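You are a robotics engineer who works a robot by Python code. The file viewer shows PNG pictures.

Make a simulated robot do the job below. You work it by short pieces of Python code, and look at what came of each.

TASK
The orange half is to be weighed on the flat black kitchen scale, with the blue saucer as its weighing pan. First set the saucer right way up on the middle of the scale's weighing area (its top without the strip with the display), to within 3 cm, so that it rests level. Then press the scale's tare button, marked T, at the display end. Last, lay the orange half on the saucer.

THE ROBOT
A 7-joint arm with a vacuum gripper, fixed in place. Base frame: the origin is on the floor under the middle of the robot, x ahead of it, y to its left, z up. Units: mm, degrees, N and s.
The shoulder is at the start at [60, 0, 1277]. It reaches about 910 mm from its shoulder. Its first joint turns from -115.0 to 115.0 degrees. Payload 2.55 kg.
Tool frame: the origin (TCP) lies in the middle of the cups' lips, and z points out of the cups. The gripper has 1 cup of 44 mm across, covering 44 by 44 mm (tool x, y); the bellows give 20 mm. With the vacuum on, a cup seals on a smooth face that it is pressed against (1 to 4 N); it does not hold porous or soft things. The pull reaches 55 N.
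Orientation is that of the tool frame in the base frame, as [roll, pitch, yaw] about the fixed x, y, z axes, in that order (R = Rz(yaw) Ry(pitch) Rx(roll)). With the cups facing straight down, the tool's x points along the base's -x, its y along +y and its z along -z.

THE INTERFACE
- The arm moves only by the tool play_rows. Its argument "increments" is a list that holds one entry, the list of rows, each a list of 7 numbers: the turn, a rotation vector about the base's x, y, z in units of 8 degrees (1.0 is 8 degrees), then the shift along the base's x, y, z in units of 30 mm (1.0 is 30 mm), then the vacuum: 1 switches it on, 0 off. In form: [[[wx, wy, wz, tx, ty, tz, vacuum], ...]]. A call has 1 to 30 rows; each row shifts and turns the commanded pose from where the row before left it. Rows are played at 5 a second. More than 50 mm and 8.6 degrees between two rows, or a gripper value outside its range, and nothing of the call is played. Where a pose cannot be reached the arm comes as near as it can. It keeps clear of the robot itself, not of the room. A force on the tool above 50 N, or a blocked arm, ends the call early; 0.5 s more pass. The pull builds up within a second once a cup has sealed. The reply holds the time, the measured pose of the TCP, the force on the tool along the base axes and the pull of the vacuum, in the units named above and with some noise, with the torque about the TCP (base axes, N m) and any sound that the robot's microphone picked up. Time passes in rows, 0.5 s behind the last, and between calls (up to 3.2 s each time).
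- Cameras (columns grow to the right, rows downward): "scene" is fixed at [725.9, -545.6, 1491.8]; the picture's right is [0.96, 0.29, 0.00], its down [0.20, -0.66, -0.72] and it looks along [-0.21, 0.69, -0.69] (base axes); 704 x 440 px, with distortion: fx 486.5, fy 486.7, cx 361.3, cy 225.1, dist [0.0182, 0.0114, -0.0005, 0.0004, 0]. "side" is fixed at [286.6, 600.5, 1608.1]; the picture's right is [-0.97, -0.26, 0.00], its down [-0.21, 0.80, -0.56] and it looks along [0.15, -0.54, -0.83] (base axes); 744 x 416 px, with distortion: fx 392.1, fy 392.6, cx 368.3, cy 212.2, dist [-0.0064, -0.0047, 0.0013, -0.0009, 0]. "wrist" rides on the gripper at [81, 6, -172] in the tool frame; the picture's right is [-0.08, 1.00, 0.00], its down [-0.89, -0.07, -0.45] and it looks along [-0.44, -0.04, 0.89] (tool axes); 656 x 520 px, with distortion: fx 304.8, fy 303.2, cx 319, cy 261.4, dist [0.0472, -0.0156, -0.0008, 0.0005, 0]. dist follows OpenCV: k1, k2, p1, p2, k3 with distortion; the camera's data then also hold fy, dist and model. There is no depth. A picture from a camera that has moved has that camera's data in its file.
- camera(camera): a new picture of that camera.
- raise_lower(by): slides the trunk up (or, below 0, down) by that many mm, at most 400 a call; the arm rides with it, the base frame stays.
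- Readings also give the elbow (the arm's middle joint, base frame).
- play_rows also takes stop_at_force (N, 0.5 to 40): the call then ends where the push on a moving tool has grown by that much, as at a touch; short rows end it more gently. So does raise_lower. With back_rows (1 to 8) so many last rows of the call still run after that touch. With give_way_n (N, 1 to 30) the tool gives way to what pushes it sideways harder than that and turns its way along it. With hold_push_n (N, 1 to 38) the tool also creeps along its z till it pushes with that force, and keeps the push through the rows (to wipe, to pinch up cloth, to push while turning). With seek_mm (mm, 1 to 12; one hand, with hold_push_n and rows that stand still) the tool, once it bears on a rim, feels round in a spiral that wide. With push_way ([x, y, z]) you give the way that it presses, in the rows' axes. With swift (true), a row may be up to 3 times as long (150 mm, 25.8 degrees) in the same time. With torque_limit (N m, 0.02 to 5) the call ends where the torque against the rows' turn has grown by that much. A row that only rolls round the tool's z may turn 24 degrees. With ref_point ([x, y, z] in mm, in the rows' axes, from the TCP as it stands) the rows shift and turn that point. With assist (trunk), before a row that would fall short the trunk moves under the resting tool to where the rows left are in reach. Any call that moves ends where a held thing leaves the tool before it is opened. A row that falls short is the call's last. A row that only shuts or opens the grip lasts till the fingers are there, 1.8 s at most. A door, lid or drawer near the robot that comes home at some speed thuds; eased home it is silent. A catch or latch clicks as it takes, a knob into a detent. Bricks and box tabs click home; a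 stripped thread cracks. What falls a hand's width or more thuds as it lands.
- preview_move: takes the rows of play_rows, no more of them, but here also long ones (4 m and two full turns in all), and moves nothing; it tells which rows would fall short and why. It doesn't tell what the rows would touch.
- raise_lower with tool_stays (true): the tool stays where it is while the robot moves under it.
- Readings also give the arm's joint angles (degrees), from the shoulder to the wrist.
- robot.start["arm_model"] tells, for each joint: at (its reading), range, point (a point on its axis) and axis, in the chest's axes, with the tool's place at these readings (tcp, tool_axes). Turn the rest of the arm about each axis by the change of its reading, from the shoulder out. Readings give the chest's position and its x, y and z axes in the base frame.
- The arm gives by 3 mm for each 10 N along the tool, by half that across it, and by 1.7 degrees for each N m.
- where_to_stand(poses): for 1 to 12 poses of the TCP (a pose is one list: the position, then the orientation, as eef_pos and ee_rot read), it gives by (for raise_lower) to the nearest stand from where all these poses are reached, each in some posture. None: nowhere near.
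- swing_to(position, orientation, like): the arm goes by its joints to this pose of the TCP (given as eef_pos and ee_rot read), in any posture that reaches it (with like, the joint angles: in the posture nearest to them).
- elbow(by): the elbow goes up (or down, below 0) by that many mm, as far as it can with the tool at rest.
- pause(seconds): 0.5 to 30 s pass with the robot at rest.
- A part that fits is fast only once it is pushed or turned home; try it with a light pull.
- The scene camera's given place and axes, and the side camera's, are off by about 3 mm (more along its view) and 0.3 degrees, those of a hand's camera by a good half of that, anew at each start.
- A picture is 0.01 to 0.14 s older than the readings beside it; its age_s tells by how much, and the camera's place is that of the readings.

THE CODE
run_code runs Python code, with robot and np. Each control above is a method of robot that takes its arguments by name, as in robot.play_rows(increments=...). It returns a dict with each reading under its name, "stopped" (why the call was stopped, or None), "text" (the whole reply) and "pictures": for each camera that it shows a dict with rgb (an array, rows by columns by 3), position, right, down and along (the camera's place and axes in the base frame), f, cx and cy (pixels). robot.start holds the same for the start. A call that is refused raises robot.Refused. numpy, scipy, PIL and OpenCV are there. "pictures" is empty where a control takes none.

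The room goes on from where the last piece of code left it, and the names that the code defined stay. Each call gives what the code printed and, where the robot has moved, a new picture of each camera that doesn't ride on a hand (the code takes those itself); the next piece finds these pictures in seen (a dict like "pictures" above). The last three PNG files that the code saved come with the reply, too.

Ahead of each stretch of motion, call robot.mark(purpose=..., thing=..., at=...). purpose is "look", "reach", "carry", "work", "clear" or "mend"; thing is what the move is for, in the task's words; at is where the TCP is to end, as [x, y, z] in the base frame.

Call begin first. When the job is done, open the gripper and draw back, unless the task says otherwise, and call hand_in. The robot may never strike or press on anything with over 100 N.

Request:
begin()

```text
The code runs in /workdir/runs/start0.
t: 0.0
eef_pos: [460.4, -266.3, 975.0]
ee_rot: [180.0, -0.1, 180.0]
contact_force: [-0.6, -0.3, 0.2]
torque: [0.0, 0.02, -0.01]
pull: 0.1
joint angles: [33.7, 41.9, 8.3, 89.6, 0.0, 40.2, -33.7]
elbow: [264.8, -136.6, 1465.5]
trunk travel left (down, up): [-829.0, 161.0]
chest position: [0.9, 0.0, 1276.3]
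chest axes: [[1.0, 0.0, -0.001], [0.0, 1.0, 0.0], [0.001, 0.0, 1.0]]
at 0 s; pictures: scene, side
```

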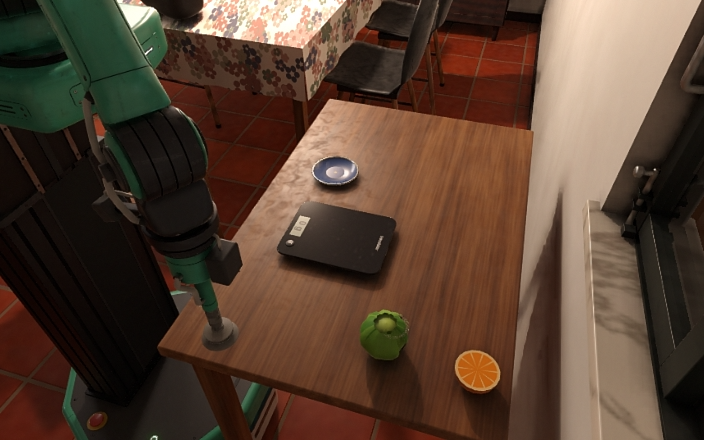

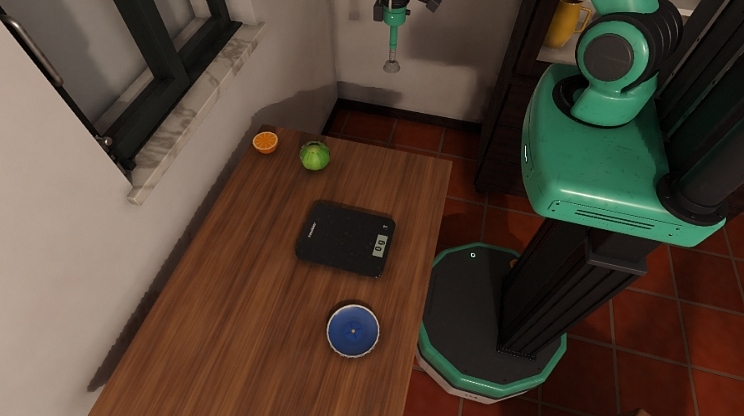

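```python
import cv2
from PIL import Image
S=robot.start
print(S.keys())
print(S['arm_model'])
P=S['pictures']
for k,v in P.items():
    print(k,{a:b for a,b in v.items() if a!='rgb'})
def crop(rgb,box,s,name):
    im=Image.fromarray(rgb).crop(box); im=im.resize((im.width*s,im.height*s),Image.BICUBIC); im.save(name)
crop(P['scene']['rgb'],(260,140,520,410),4,'a.png')
crop(P['side']['rgb'],(240,120,420,370),5,'b.png')
w=robot.camera(camera='wrist')
print(w['text'])
W=w['pictures']['wrist'];print({a:b for a,b in W.items() if a!='rgb'})
Image.fromarray(W['rgb']).save('c.png')
```

```text
dict_keys(['stopped', 'text', 't', 'eef_pos', 'ee_rot', 'contact_force', 'torque', 'pull', 'joint angles', 'elbow', 'trunk travel left (down, up)', 'chest position', 'chest axes', 'pictures', 'arm_model'])
{'at': [33.69, 41.9, 8.26, 89.62, -0.01, 40.21, -33.69], 'range': [[-112.0, 112.0], [-18.0, 155.0], [-26.0, 95.0], [2.0, 147.0], [-164.0, 164.0], [-115.0, 55.0], [-172.0, 172.0]], 'point': [[58.9, 0.1, -99.7], [58.8, 0.1, 0.3], [145.8, -58.1, 117.1], [265.0, -137.6, 190.3], [342.2, -189.0, 136.2], [457.8, -266.0, -28.0], [457.9, -266.0, -98.0]], 'axis': [[0.001, 0.0, -1.0], [0.5548, 0.832, 0.0005], [0.5548, 0.832, 0.0005], [0.5548, 0.832, 0.0005], [0.5379, -0.3582, -0.7631], [0.5547, 0.8321, 0.0004], [0.0009, -0.0001, -1.0]], 'slides': [False, False, False, False, False, False, False], 'tcp': [458.1, -266.0, -301.0], 'tool_axes': [[-1.0, 0.0, -0.0009], [0.0, 1.0, -0.0001], [0.0009, -0.0001, -1.0]]}
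scene {'position': array([ 725.9, -545.6, 1491.8]), 'right': array([0.9579, 0.287 , 0.    ]), 'down': array([ 0.1986, -0.6629, -0.7219]), 'along': array([-0.2072,  0.6915, -0.692 ]), 'f': 486.5, 'cx': 361.3, 'cy': 225.1, 'fy': 486.7, 'dist': array([ 0.0182,  0.0114, -0.0005,  0.0004,  0.    ]), 'model': 'radial', 'age_s': 0.027}
wrist {'position': array([ 381.1, -258.8, 1147.9]), 'right': array([8.030e-02, 9.968e-01, 4.000e-04]), 'down': array([ 0.8923, -0.0721,  0.4456]), 'along': array([ 0.4442, -0.0355, -0.8952]), 'f': 304.8, 'cx': 319.0, 'cy': 261.4, 'fy': 303.2, 'dist': array([ 0.0472, -0.0156, -0.0008,  0.0005,  0.    ]), 'model': 'radial', 'age_s': 0.039}
side {'position': array([ 286.6,  600.5, 1608.1]), 'right': array([-0.966 , -0.2586,  0.    ]), 'down': array([-0.2138,  0.7988, -0.5623]), 'along': array([ 0.1454, -0.5432, -0.8269]), 'f': 392.1, 'cx': 368.3, 'cy': 212.2, 'fy': 392.6, 'dist': array([-0.0064, -0.0047,  0.0013, -0.0009,  0.    ]), 'model': 'radial', 'age_s': 0.027}
taken
{'position': array([ 381.1, -258.8, 1147.9]), 'right': array([8.030e-02, 9.968e-01, 4.000e-04]), 'down': array([ 0.8923, -0.0721,  0.4456]), 'along': array([ 0.4442, -0.0355, -0.8952]), 'f': 304.8, 'cx': 319.0, 'cy': 261.4, 'fy': 303.2, 'dist': array([ 0.0472, -0.0156, -0.0008,  0.0005,  0.    ]), 'model': 'radial', 'age_s': 0.039}
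at 0 s; pictures: a.png, b.png, c.png
```

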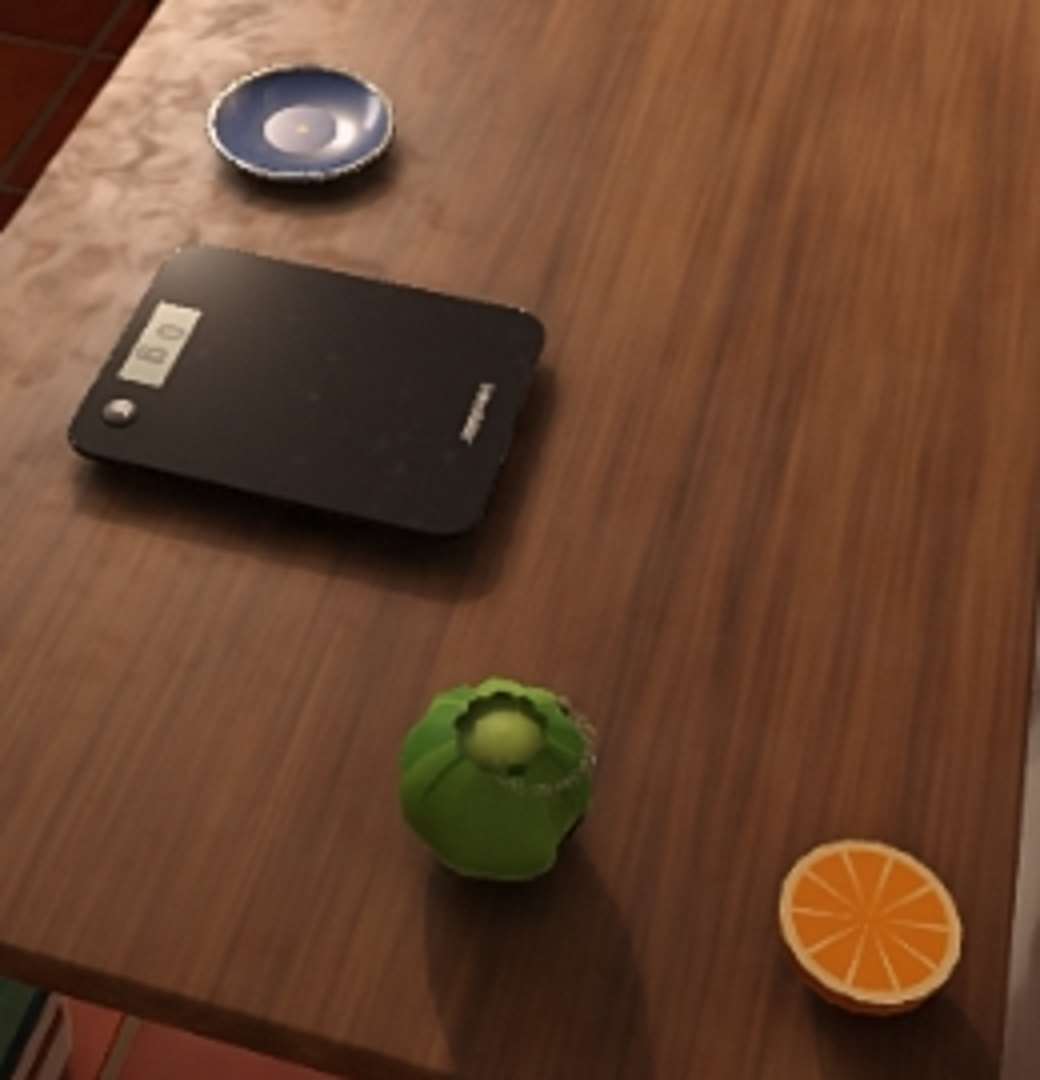

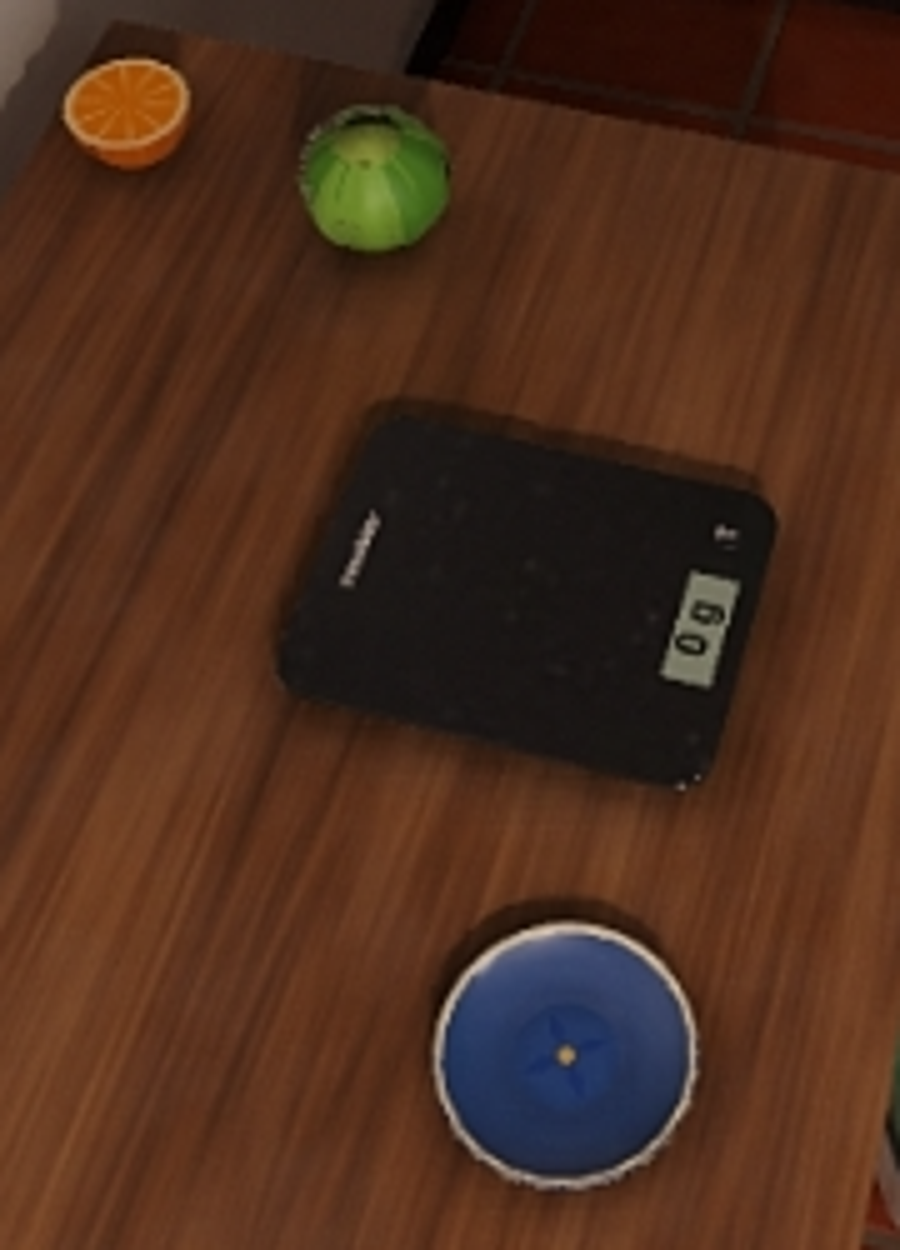

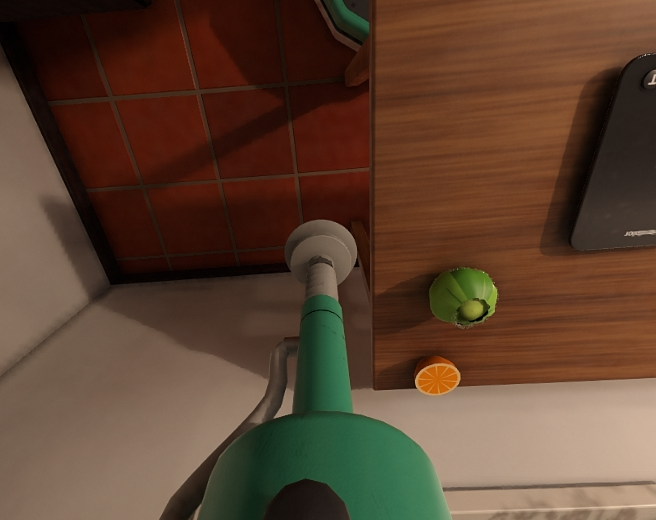

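```python
from scipy.optimize import least_squares
from scipy.spatial.transform import Rotation as Rot
def K(c): return np.array([[c['f'],0,c['cx']],[0,c['fy'],c['cy']],[0,0,1.]])
def ray(c,uv):
    n=cv2.undistortPoints(np.array([[uv]],float),K(c),np.array(c['dist']))[0,0]
    d=n[0]*np.array(c['right'])+n[1]*np.array(c['down'])+np.array(c['along'])
    return np.array(c['position']),d/np.linalg.norm(d)
def proj(c,X):
    X=np.atleast_2d(X)-c['position']
    Xc=np.stack([X@c['right'],X@c['down'],X@c['along']],1)
    return cv2.projectPoints(Xc,np.zeros(3),np.zeros(3),K(c),np.array(c['dist']))[0][:,0]
def tri(*obs):
    A=np.zeros((3,3));b=np.zeros(3);rs=[]
    for c,uv in obs:
        o,d=ray(c,uv);M=np.eye(3)-np.outer(d,d);A+=M;b+=M@o;rs.append((o,M))
    X=np.linalg.solve(A,b)
    return X.round(1),[round(float(np.linalg.norm(M@(X-o))),1) for o,M in rs]
def onz(c,uv,z):
    o,d=ray(c,uv);return o+d*(z-o[2])/d[2]
sc,sd,wr=P['scene'],P['side'],W
A=lambda x,y:(260+(x+.5)/4-.5,140+(y+.5)/4-.5)
B=lambda x,y:(240+(x+.5)/5-.5,120+(y+.5)/5-.5)
print('saucer ctr',tri((sc,A(301,129)),(sd,B(566,1055))))
print('T',tri((sc,A(120,410)),(sd,B(726,535))))
print('orange',tri((sc,A(869,920)),(sd,B(127,101)),(wr,(437,378))))
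for a,b in [((160,302),(712,689)),((201,308),(661,679)),((162,387),(692,570)),((118,379),(741,579))]:
    print('disp',tri((sc,A(*a)),(sd,B(*b))))
print('tablecorner',tri((sc,(159,347)),(sd,(452,160))))
crop(P['scene']['rgb'],(265,145,405,285),8,'a.png')
crop(P['side']['rgb'],(285,190,405,370),7,'b.png')
crop(W['rgb'],(400,30,656,410),3,'c.png')
```

```text
saucer ctr (array([388.8, 351.1, 757.1]), [0.5, 0.5])
T (array([382.7,  82.8, 771.7]), [0.5, 0.5])
orange (array([ 785.7, -104.5,  787.3]), [3.0, 1.5, 3.7])
disp (array([369.6, 167.8, 769. ]), [1.2, 1.2])
disp (array([393.9, 169.1, 769.8]), [0.6, 0.6])
disp (array([395.3, 106.3, 769.6]), [1.4, 1.4])
disp (array([370.7, 105.1, 769.6]), [1.7, 1.7])
tablecorner (array([ 252. , -200.4,  751.4]), [3.0, 3.0])
at 0 s; pictures: a.png, b.png, c.png
```

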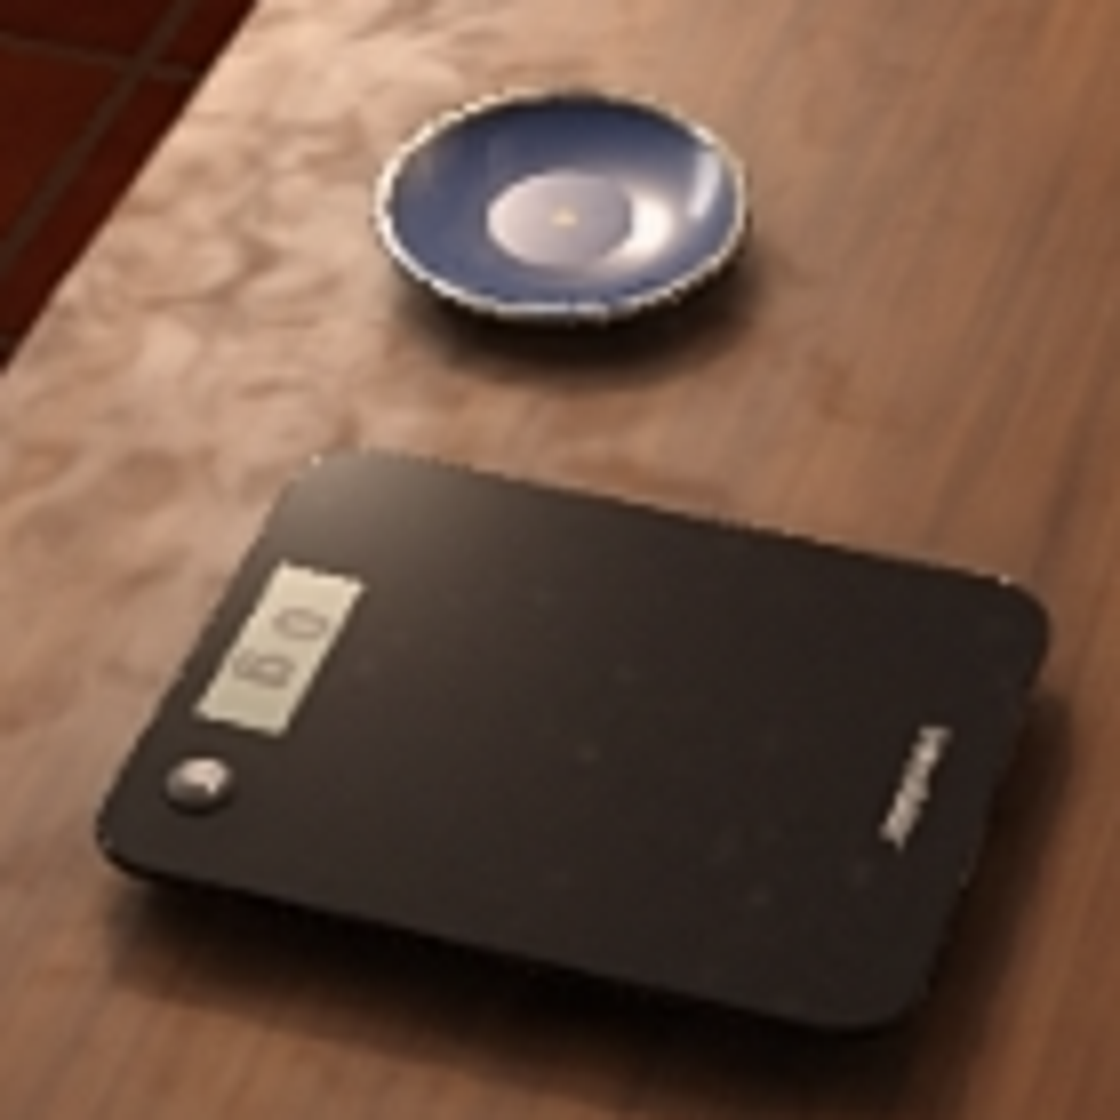

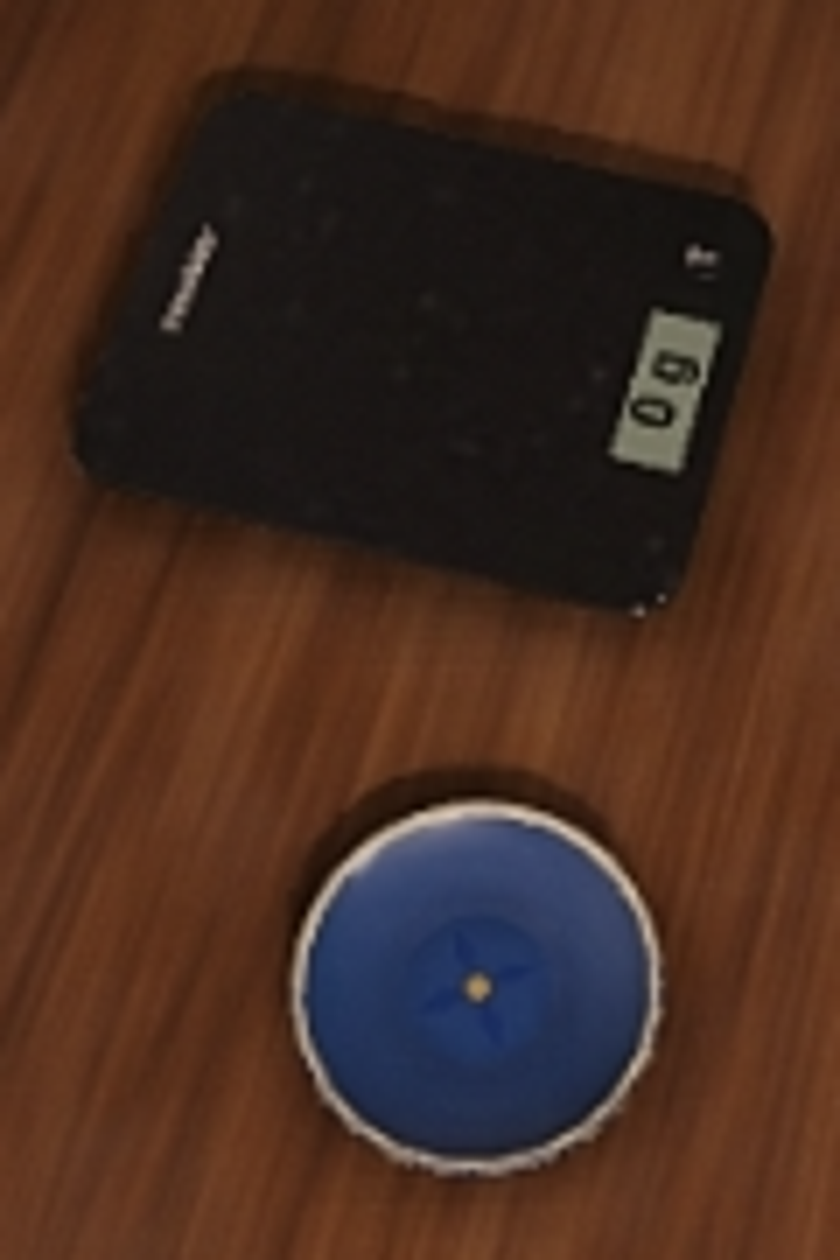

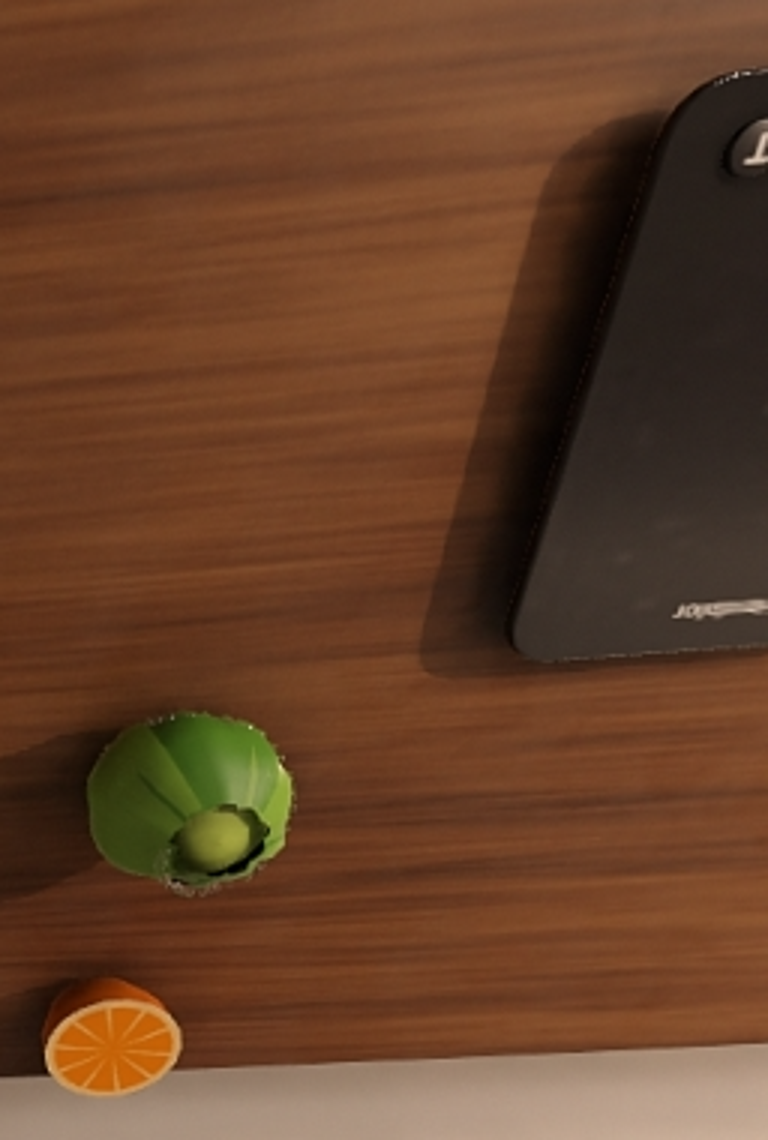

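```python
def rect(c,z,x0,x1,y0,y1,s=3,grid=20):
    xs=np.arange(x0,x1,1/s);ys=np.arange(y1,y0,-1/s)
    XX,YY=np.meshgrid(xs,ys)
    uv=proj(c,np.stack([XX.ravel(),YY.ravel(),np.full(XX.size,z)],1)).reshape(*XX.shape,2).astype(np.float32)
    im=cv2.remap(c['rgb'],uv[...,0],uv[...,1],cv2.INTER_CUBIC)
    im=(255*(im/255.)**0.7).astype(np.uint8)
    o=im.copy()
    for x in range(int(np.ceil(x0/grid)*grid),x1,grid):
        cv2.line(o,(int((x-x0)*s),0),(int((x-x0)*s),im.shape[0]),(0,255,255),1)
    for y in range(int(np.ceil(y0/grid)*grid),y1,grid):
        cv2.line(o,(0,int((y1-y)*s)),(im.shape[1],int((y1-y)*s)),(0,255,255),1)
    im=cv2.addWeighted(im,.8,o,.2,0)
    for x in range(int(np.ceil(x0/grid)*grid),x1,grid):
        cv2.putText(im,str(x),(int((x-x0)*s)+2,12),0,.4,(255,255,0),1)
    for y in range(int(np.ceil(y0/grid)*grid),y1,grid):
        cv2.putText(im,str(y),(2,int((y1-y)*s)-2),0,.4,(255,255,0),1)
    return im
Image.fromarray(np.hstack([rect(sc,769.5,310,610,30,430,2.5),rect(sd,769.5,310,610,30,430,2.5)])).save('a.png')
Image.fromarray(np.hstack([rect(c,787,730,850,-160,-40,4) for c in (sc,sd,wr)])).save('b.png')
```

```text
at 0 s; pictures: a.png, b.png
```

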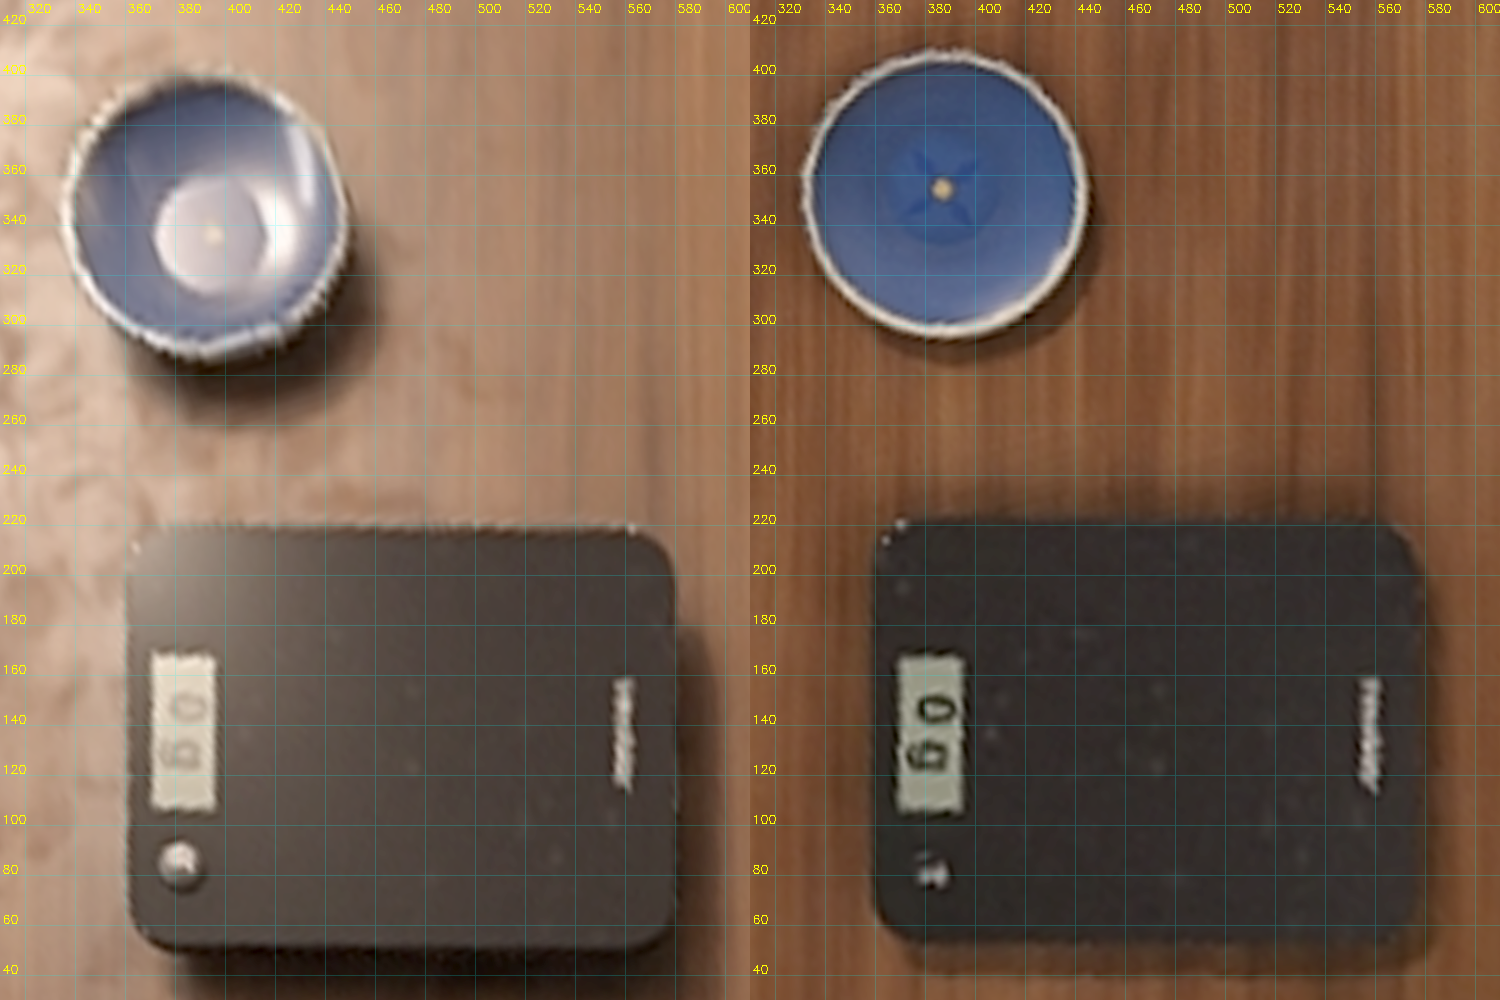

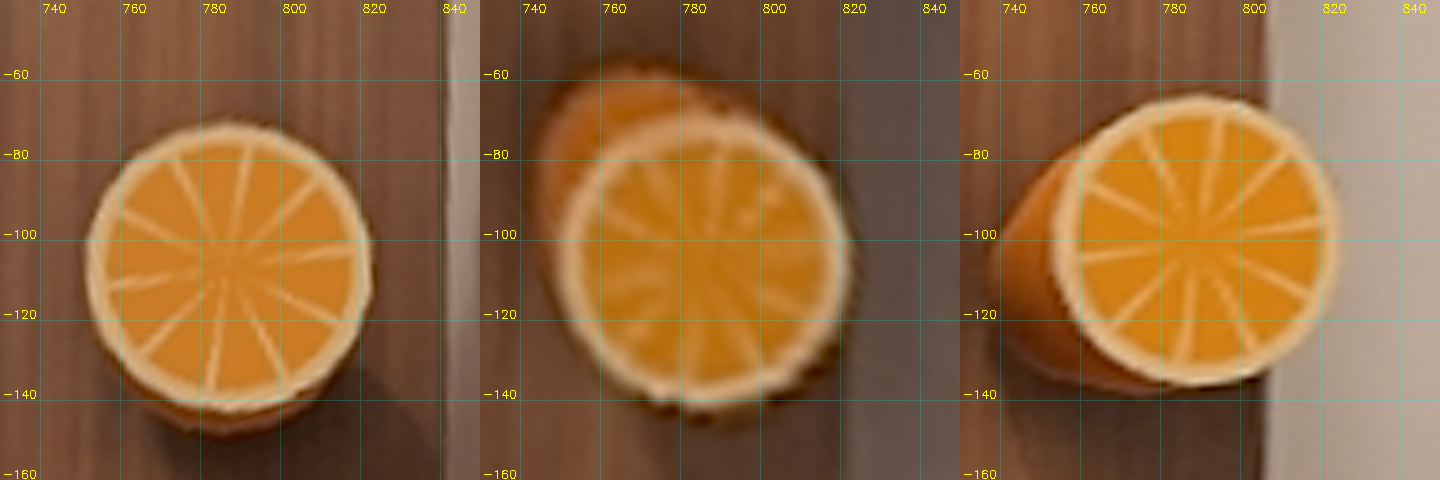

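```python
def pose_tilt(p,tilt,az=None,yaw=0):
    # tool z leaning outwards by tilt toward azimuth az
    if az is None: az=np.degrees(np.arctan2(p[1],p[0]-60))
    R0=Rot.from_euler('z',yaw,degrees=True)*Rot.from_euler('xyz',[180,0,180],degrees=True)
    ax=np.array([np.sin(np.radians(az)),-np.cos(np.radians(az)),0])
    return Rot.from_rotvec(ax*np.radians(tilt))*R0
for name,p in [('saucer',[389,351,755]),('scale',[492,136,775]),('T',[383,82,760])]:
    print(name,robot.where_to_stand(poses=[p+[180,0,180]])['text'])
for t in (0,5,10,15,20,25,30,35):
    p=[786,-105,783];R=pose_tilt(p,t)
    print(t,R.apply([0,0,1]).round(2),robot.where_to_stand(poses=[p+R.as_euler('xyz',degrees=True).round(2).tolist()])['text'])
print('sill',tri((sc,(590,202)),(sd,(131,201))))
print('table far corner',onz(sc,(532,131),750),onz(sc,(511,430),750),onz(sd,(262,124),750))
print('green',tri((sc,(384,335)),(sd,(315,156)),(wr,(464,296))))
crop(sc['rgb'],(70,90,270,360),4,'a.png')
crop(sd['rgb'],(340,0,460,90),8,'b.png')
im=[Image.fromarray(c['rgb']).crop((u-35,v-35,u+35,v+35)).resize((490,490),Image.BICUBIC) for c,u,v in ((sc,477,372),(sd,265,143),(wr,437,375))]
Image.fromarray(np.hstack(im)).save('c.png')
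```

```text
saucer by: -100.0
scale by: 0.0
T by: 0.0
0 [ 0.  0. -1.] by: None
5 [ 0.09 -0.01 -1.  ] by: None
10 [ 0.17 -0.02 -0.98] by: None
15 [ 0.26 -0.04 -0.97] by: None
20 [ 0.34 -0.05 -0.94] by: None
25 [ 0.42 -0.06 -0.91] by: None
30 [ 0.49 -0.07 -0.87] by: -200.0
35 [ 0.57 -0.08 -0.82] by: -200.0
sill (array([938. , 238. , 890.7]), [0.7, 0.7])
table far corner [845.78808599 687.79448332 750.        ] [ 851.97873853 -171.34623078  750.        ] [ 844.74224645 -199.33866745  750.        ]
green (array([627. , -83.1, 787.7]), [4.6, 2.6, 5.3])
at 0 s; pictures: scene, side, a.png, b.png, c.png
```

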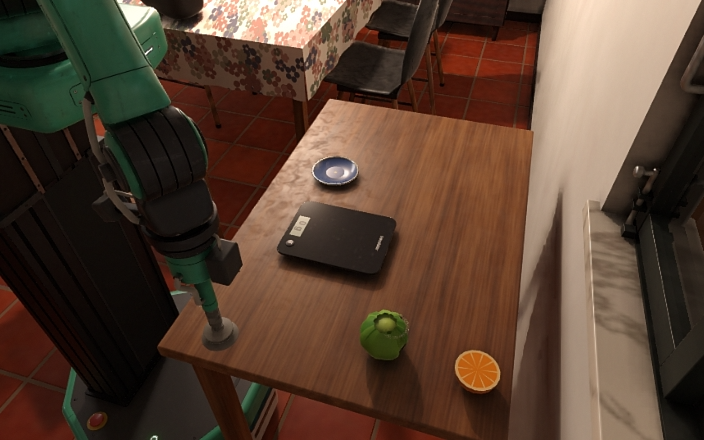

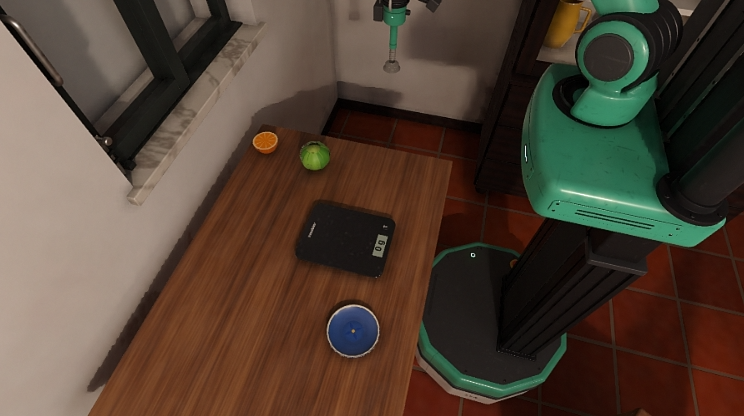

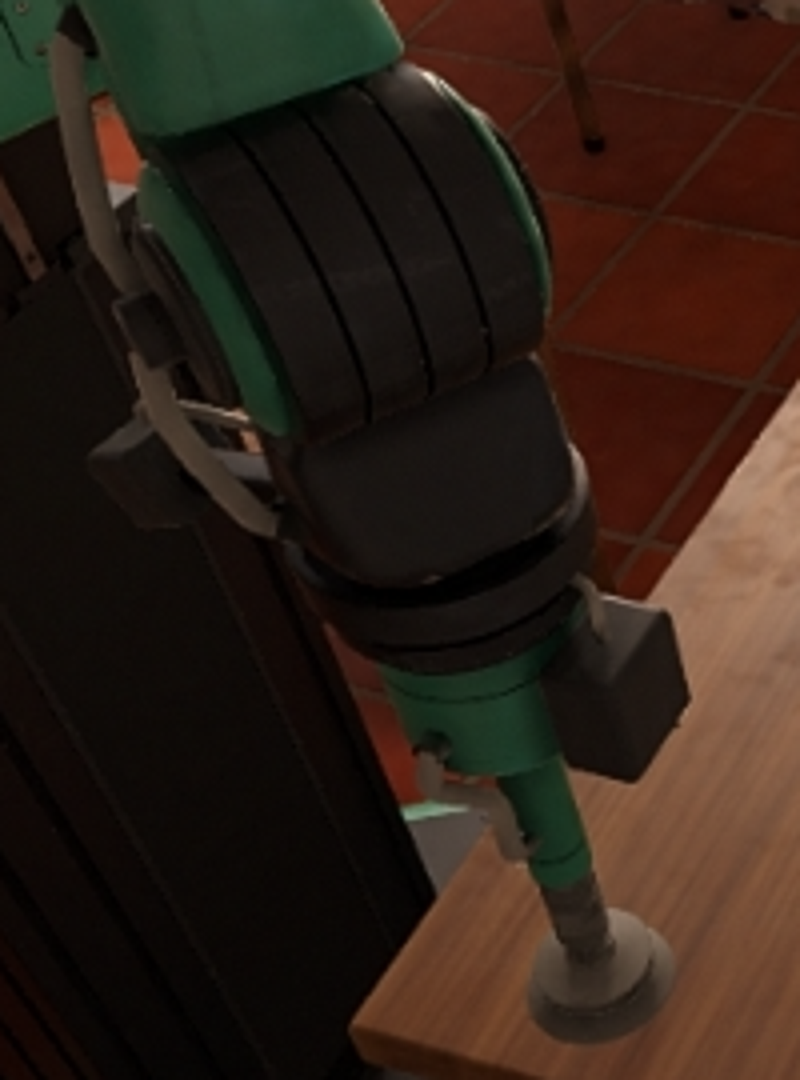

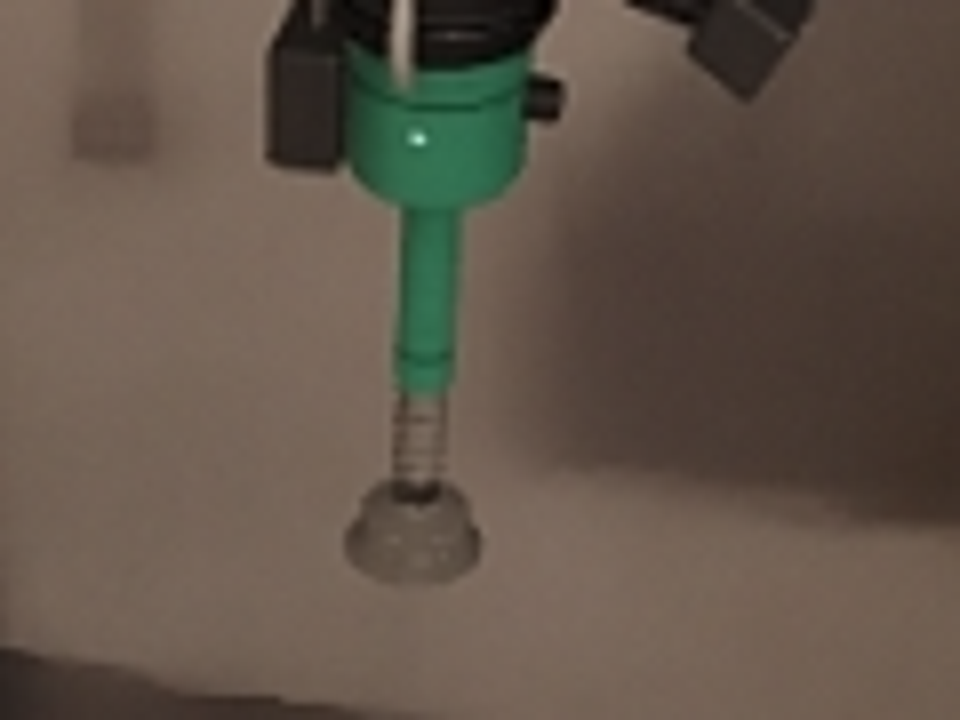

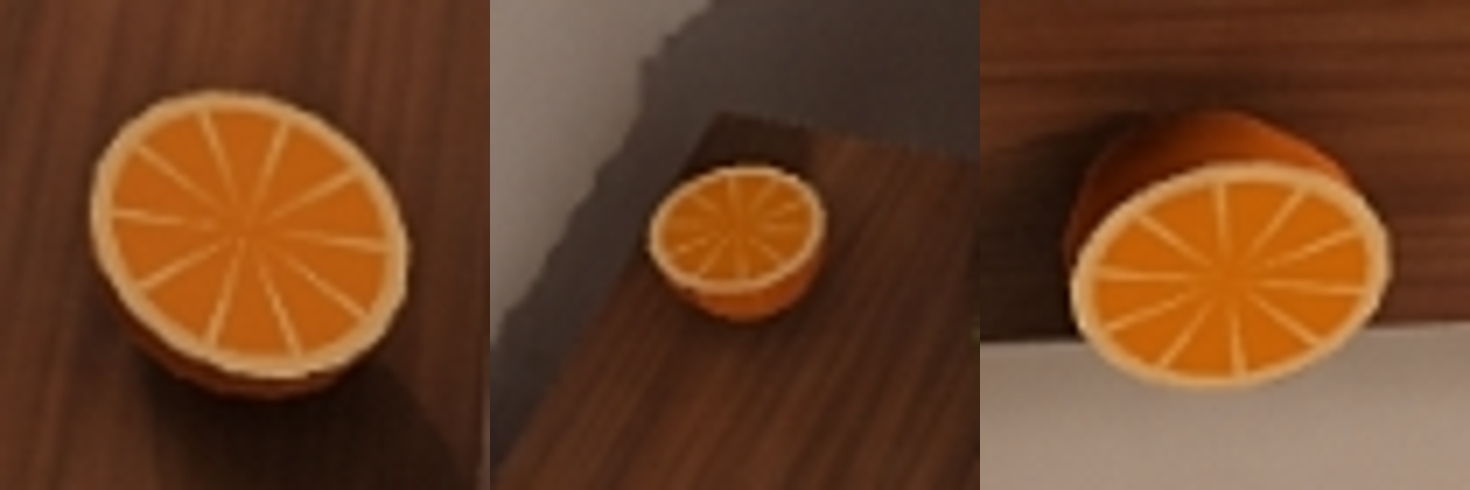

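```python
print('led',tri((sc,(157,40)),(sd,(526,154))))
u=np.array([726,-105,0.]);u/=np.linalg.norm(u)
O=np.array([786,-105,787.])
for t in (22,24,26,28,30):
  out=[]
  for dr in (0,-8,-16,-24):
    p=(O+u*dr+[0,0,8]).round(1).tolist();R=pose_tilt(p,t)
    out.append(robot.where_to_stand(poses=[p+R.as_euler('xyz',degrees=True).round(2).tolist()])['text'])
  print(t,out)
g=lambda a:(255*(a/255.)**0.6).astype(np.uint8)
crop(g(sc['rgb']),(0,0,240,300),4,'a.png')
crop(g(sd['rgb']),(480,0,744,320),3,'b.png')
def rows_to(p0,R0,p1,R1,n,vac=0):
    w=(R1*R0.inv()).as_rotvec(degrees=True)/8/n; t=(np.array(p1)-p0)/30/n
    return [list(w)+list(t)+[vac]]*n
p0=np.array(S['eef_pos']);R0=Rot.from_euler('xyz',S['ee_rot'],degrees=True)
print(robot.preview_move(increments=[rows_to(p0,R0,[389,351,752],R0,20)])['text'])
for t in (22,25,28):
    print(robot.preview_move(increments=[rows_to(p0,R0,O+[0,0,8],pose_tilt(O,t),10)])['text'])
```

```text
led (array([ 159.7,  131. , 1148.5]), [4.9, 4.9])
22 ['by: None', 'by: None', 'by: None', 'by: None']
24 ['by: None', 'by: None', 'by: None', 'by: -200.0']
26 ['by: None', 'by: None', 'by: -200.0', 'by: -200.0']
28 ['by: None', 'by: -200.0', 'by: -200.0', 'by: -200.0']
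30 ['by: -200.0', 'by: -200.0', 'by: -200.0', 'by: -200.0']
every row is in reach
would fall short: row 9, 10 (row 9: the arm is stretched; short by 13.0 mm and 1.0 degrees; the last pose is in reach with the trunk moved by -150.0 mm; with assist the robot looks for a place from which the rows are in reach)
would fall short: row 10 (row 10: the arm is stretched; short by 38.0 mm and 2.0 degrees; the last pose is in reach with the trunk moved by -100.0 mm; with assist the robot looks for a place from which the rows are in reach)
would fall short: row 10 (row 10: the arm is stretched; short by 22.0 mm and 1.0 degrees; the last pose is in reach with the trunk moved by -50.0 mm; with assist the robot looks for a place from which the rows are in reach)
at 0 s; pictures: scene, side, a.png, b.png
```

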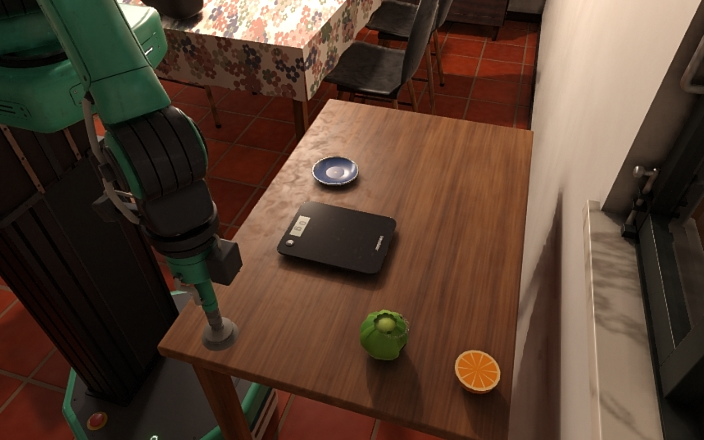

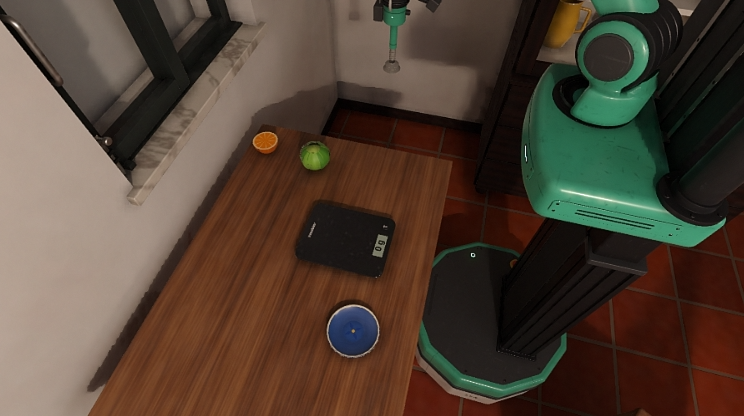

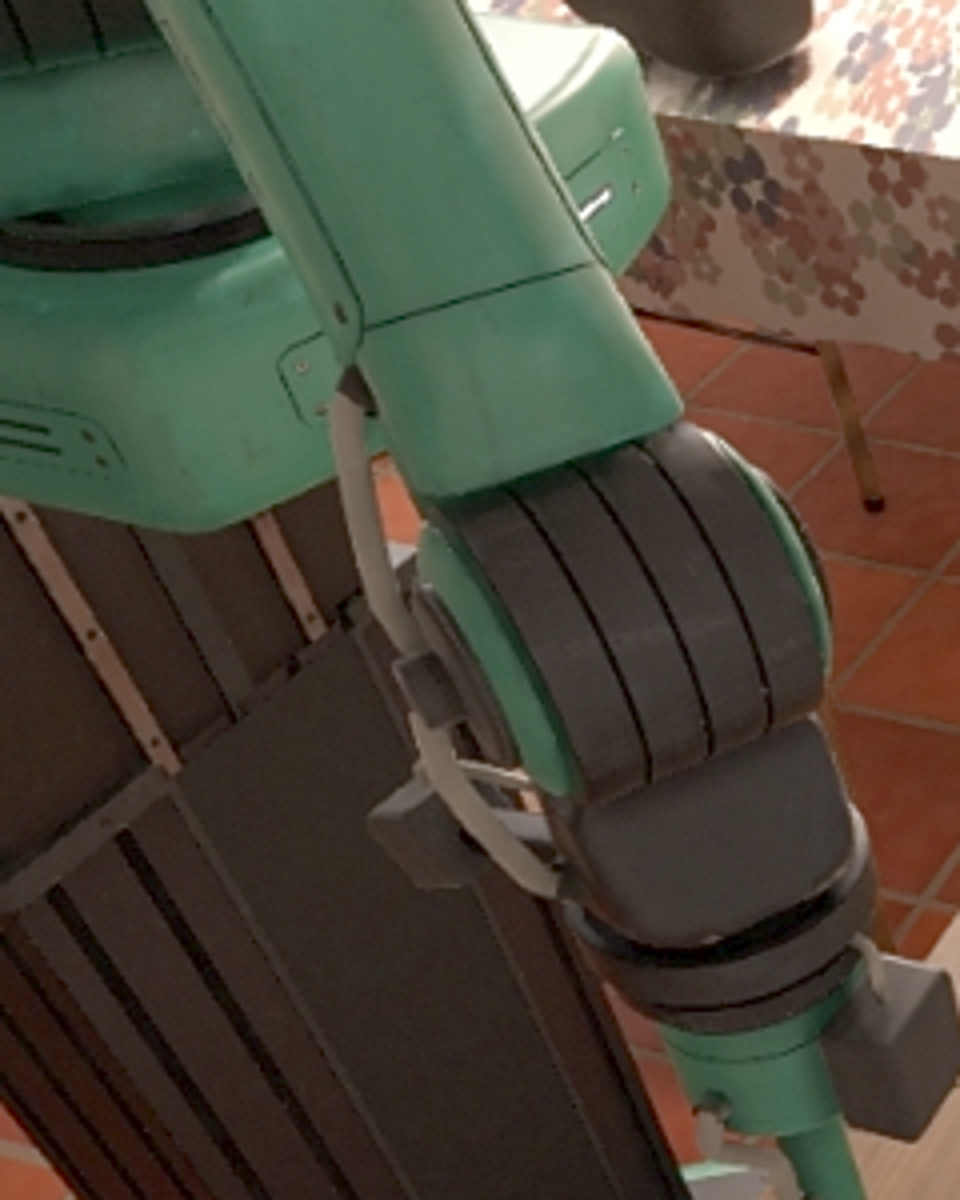

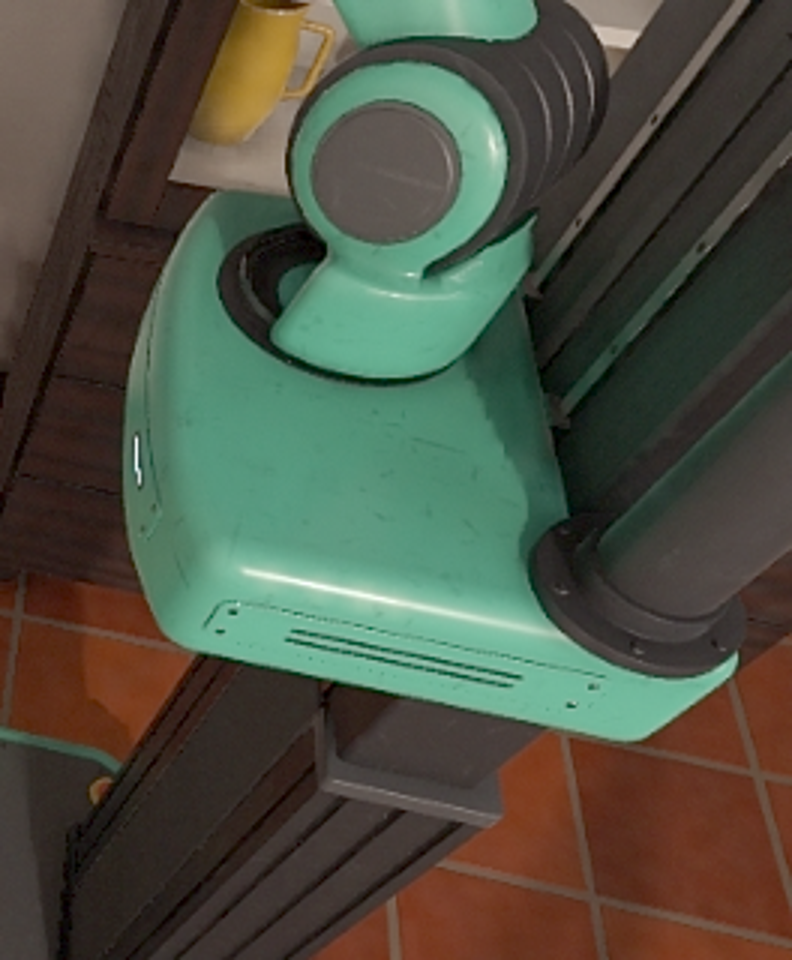

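```python
DOWN=Rot.from_euler('xyz',[180,0,180],degrees=True)
last=S
def cur(): return np.array(last['eef_pos'],float),Rot.from_euler('xyz',last['ee_rot'],degrees=True)
def bez(pts,s):
    pts=[np.array(p,float) for p in pts]
    while len(pts)>1: pts=[a*(1-s)+b*s for a,b in zip(pts,pts[1:])]
    return pts[0]
def path_rows(ctrl,R1,n,vac,R0=None):
    p0,Rm=cur()
    if R0 is None: R0=Rm
    ss=np.linspace(0,1,400);Q=np.array([bez([p0]+list(ctrl),s) for s in ss])
    L=np.r_[0,np.cumsum(np.linalg.norm(np.diff(Q,axis=0),axis=1))]
    e=(1-np.cos(np.pi*np.arange(n+1)/n))/2
    Pp=np.stack([np.interp(e*L[-1],L,Q[:,i]) for i in range(3)],1)
    w=(R1*R0.inv()).as_rotvec(degrees=True)
    return [[float(x) for x in list(w*(e[i+1]-e[i])/8)+list((Pp[i+1]-Pp[i])/30)]+[vac] for i in range(n)]
def play(rows,**k):
    global last
    last=robot.play_rows(increments=[rows],**k);print(last['text']);return last
def wpic(name='w.png',s=2):
    c=robot.camera(camera='wrist')['pictures']['wrist'];crop(c['rgb'],(0,0,656,520),s,name);return c
robot.mark(purpose='reach',thing='blue saucer',at=[389,351,755])
play(path_rows([[410,180,930],[389,351,900],[389,351,805]],DOWN,24,0))
w1=wpic()
Image.fromarray(rect(w1,757,310,470,270,430,5,10)).save('a.png')
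```

```text
t: 5.7
eef_pos: [388.8, 349.9, 805.9]
ee_rot: [180.0, -0.1, 180.0]
contact_force: [0.8, 0.9, 0.7]
torque: [-0.04, 0.01, 0.01]
pull: 0.0
joint angles: [-46.7, 63.1, 15.3, 74.2, 0.2, 27.3, 46.5]
elbow: [264.2, 218.8, 1343.7]
joints allow a turn about the tool's z of: [120.0, -220.0]
trunk travel left (down, up): [-829.0, 161.0]
chest position: [1.7, 3.3, 1276.9]
chest axes: [[1.0, 0.0, -0.0008], [0.0, 1.0, -0.0027], [0.0008, 0.0027, 1.0]]
at 6 s; pictures: scene, side, w.png, a.png
```

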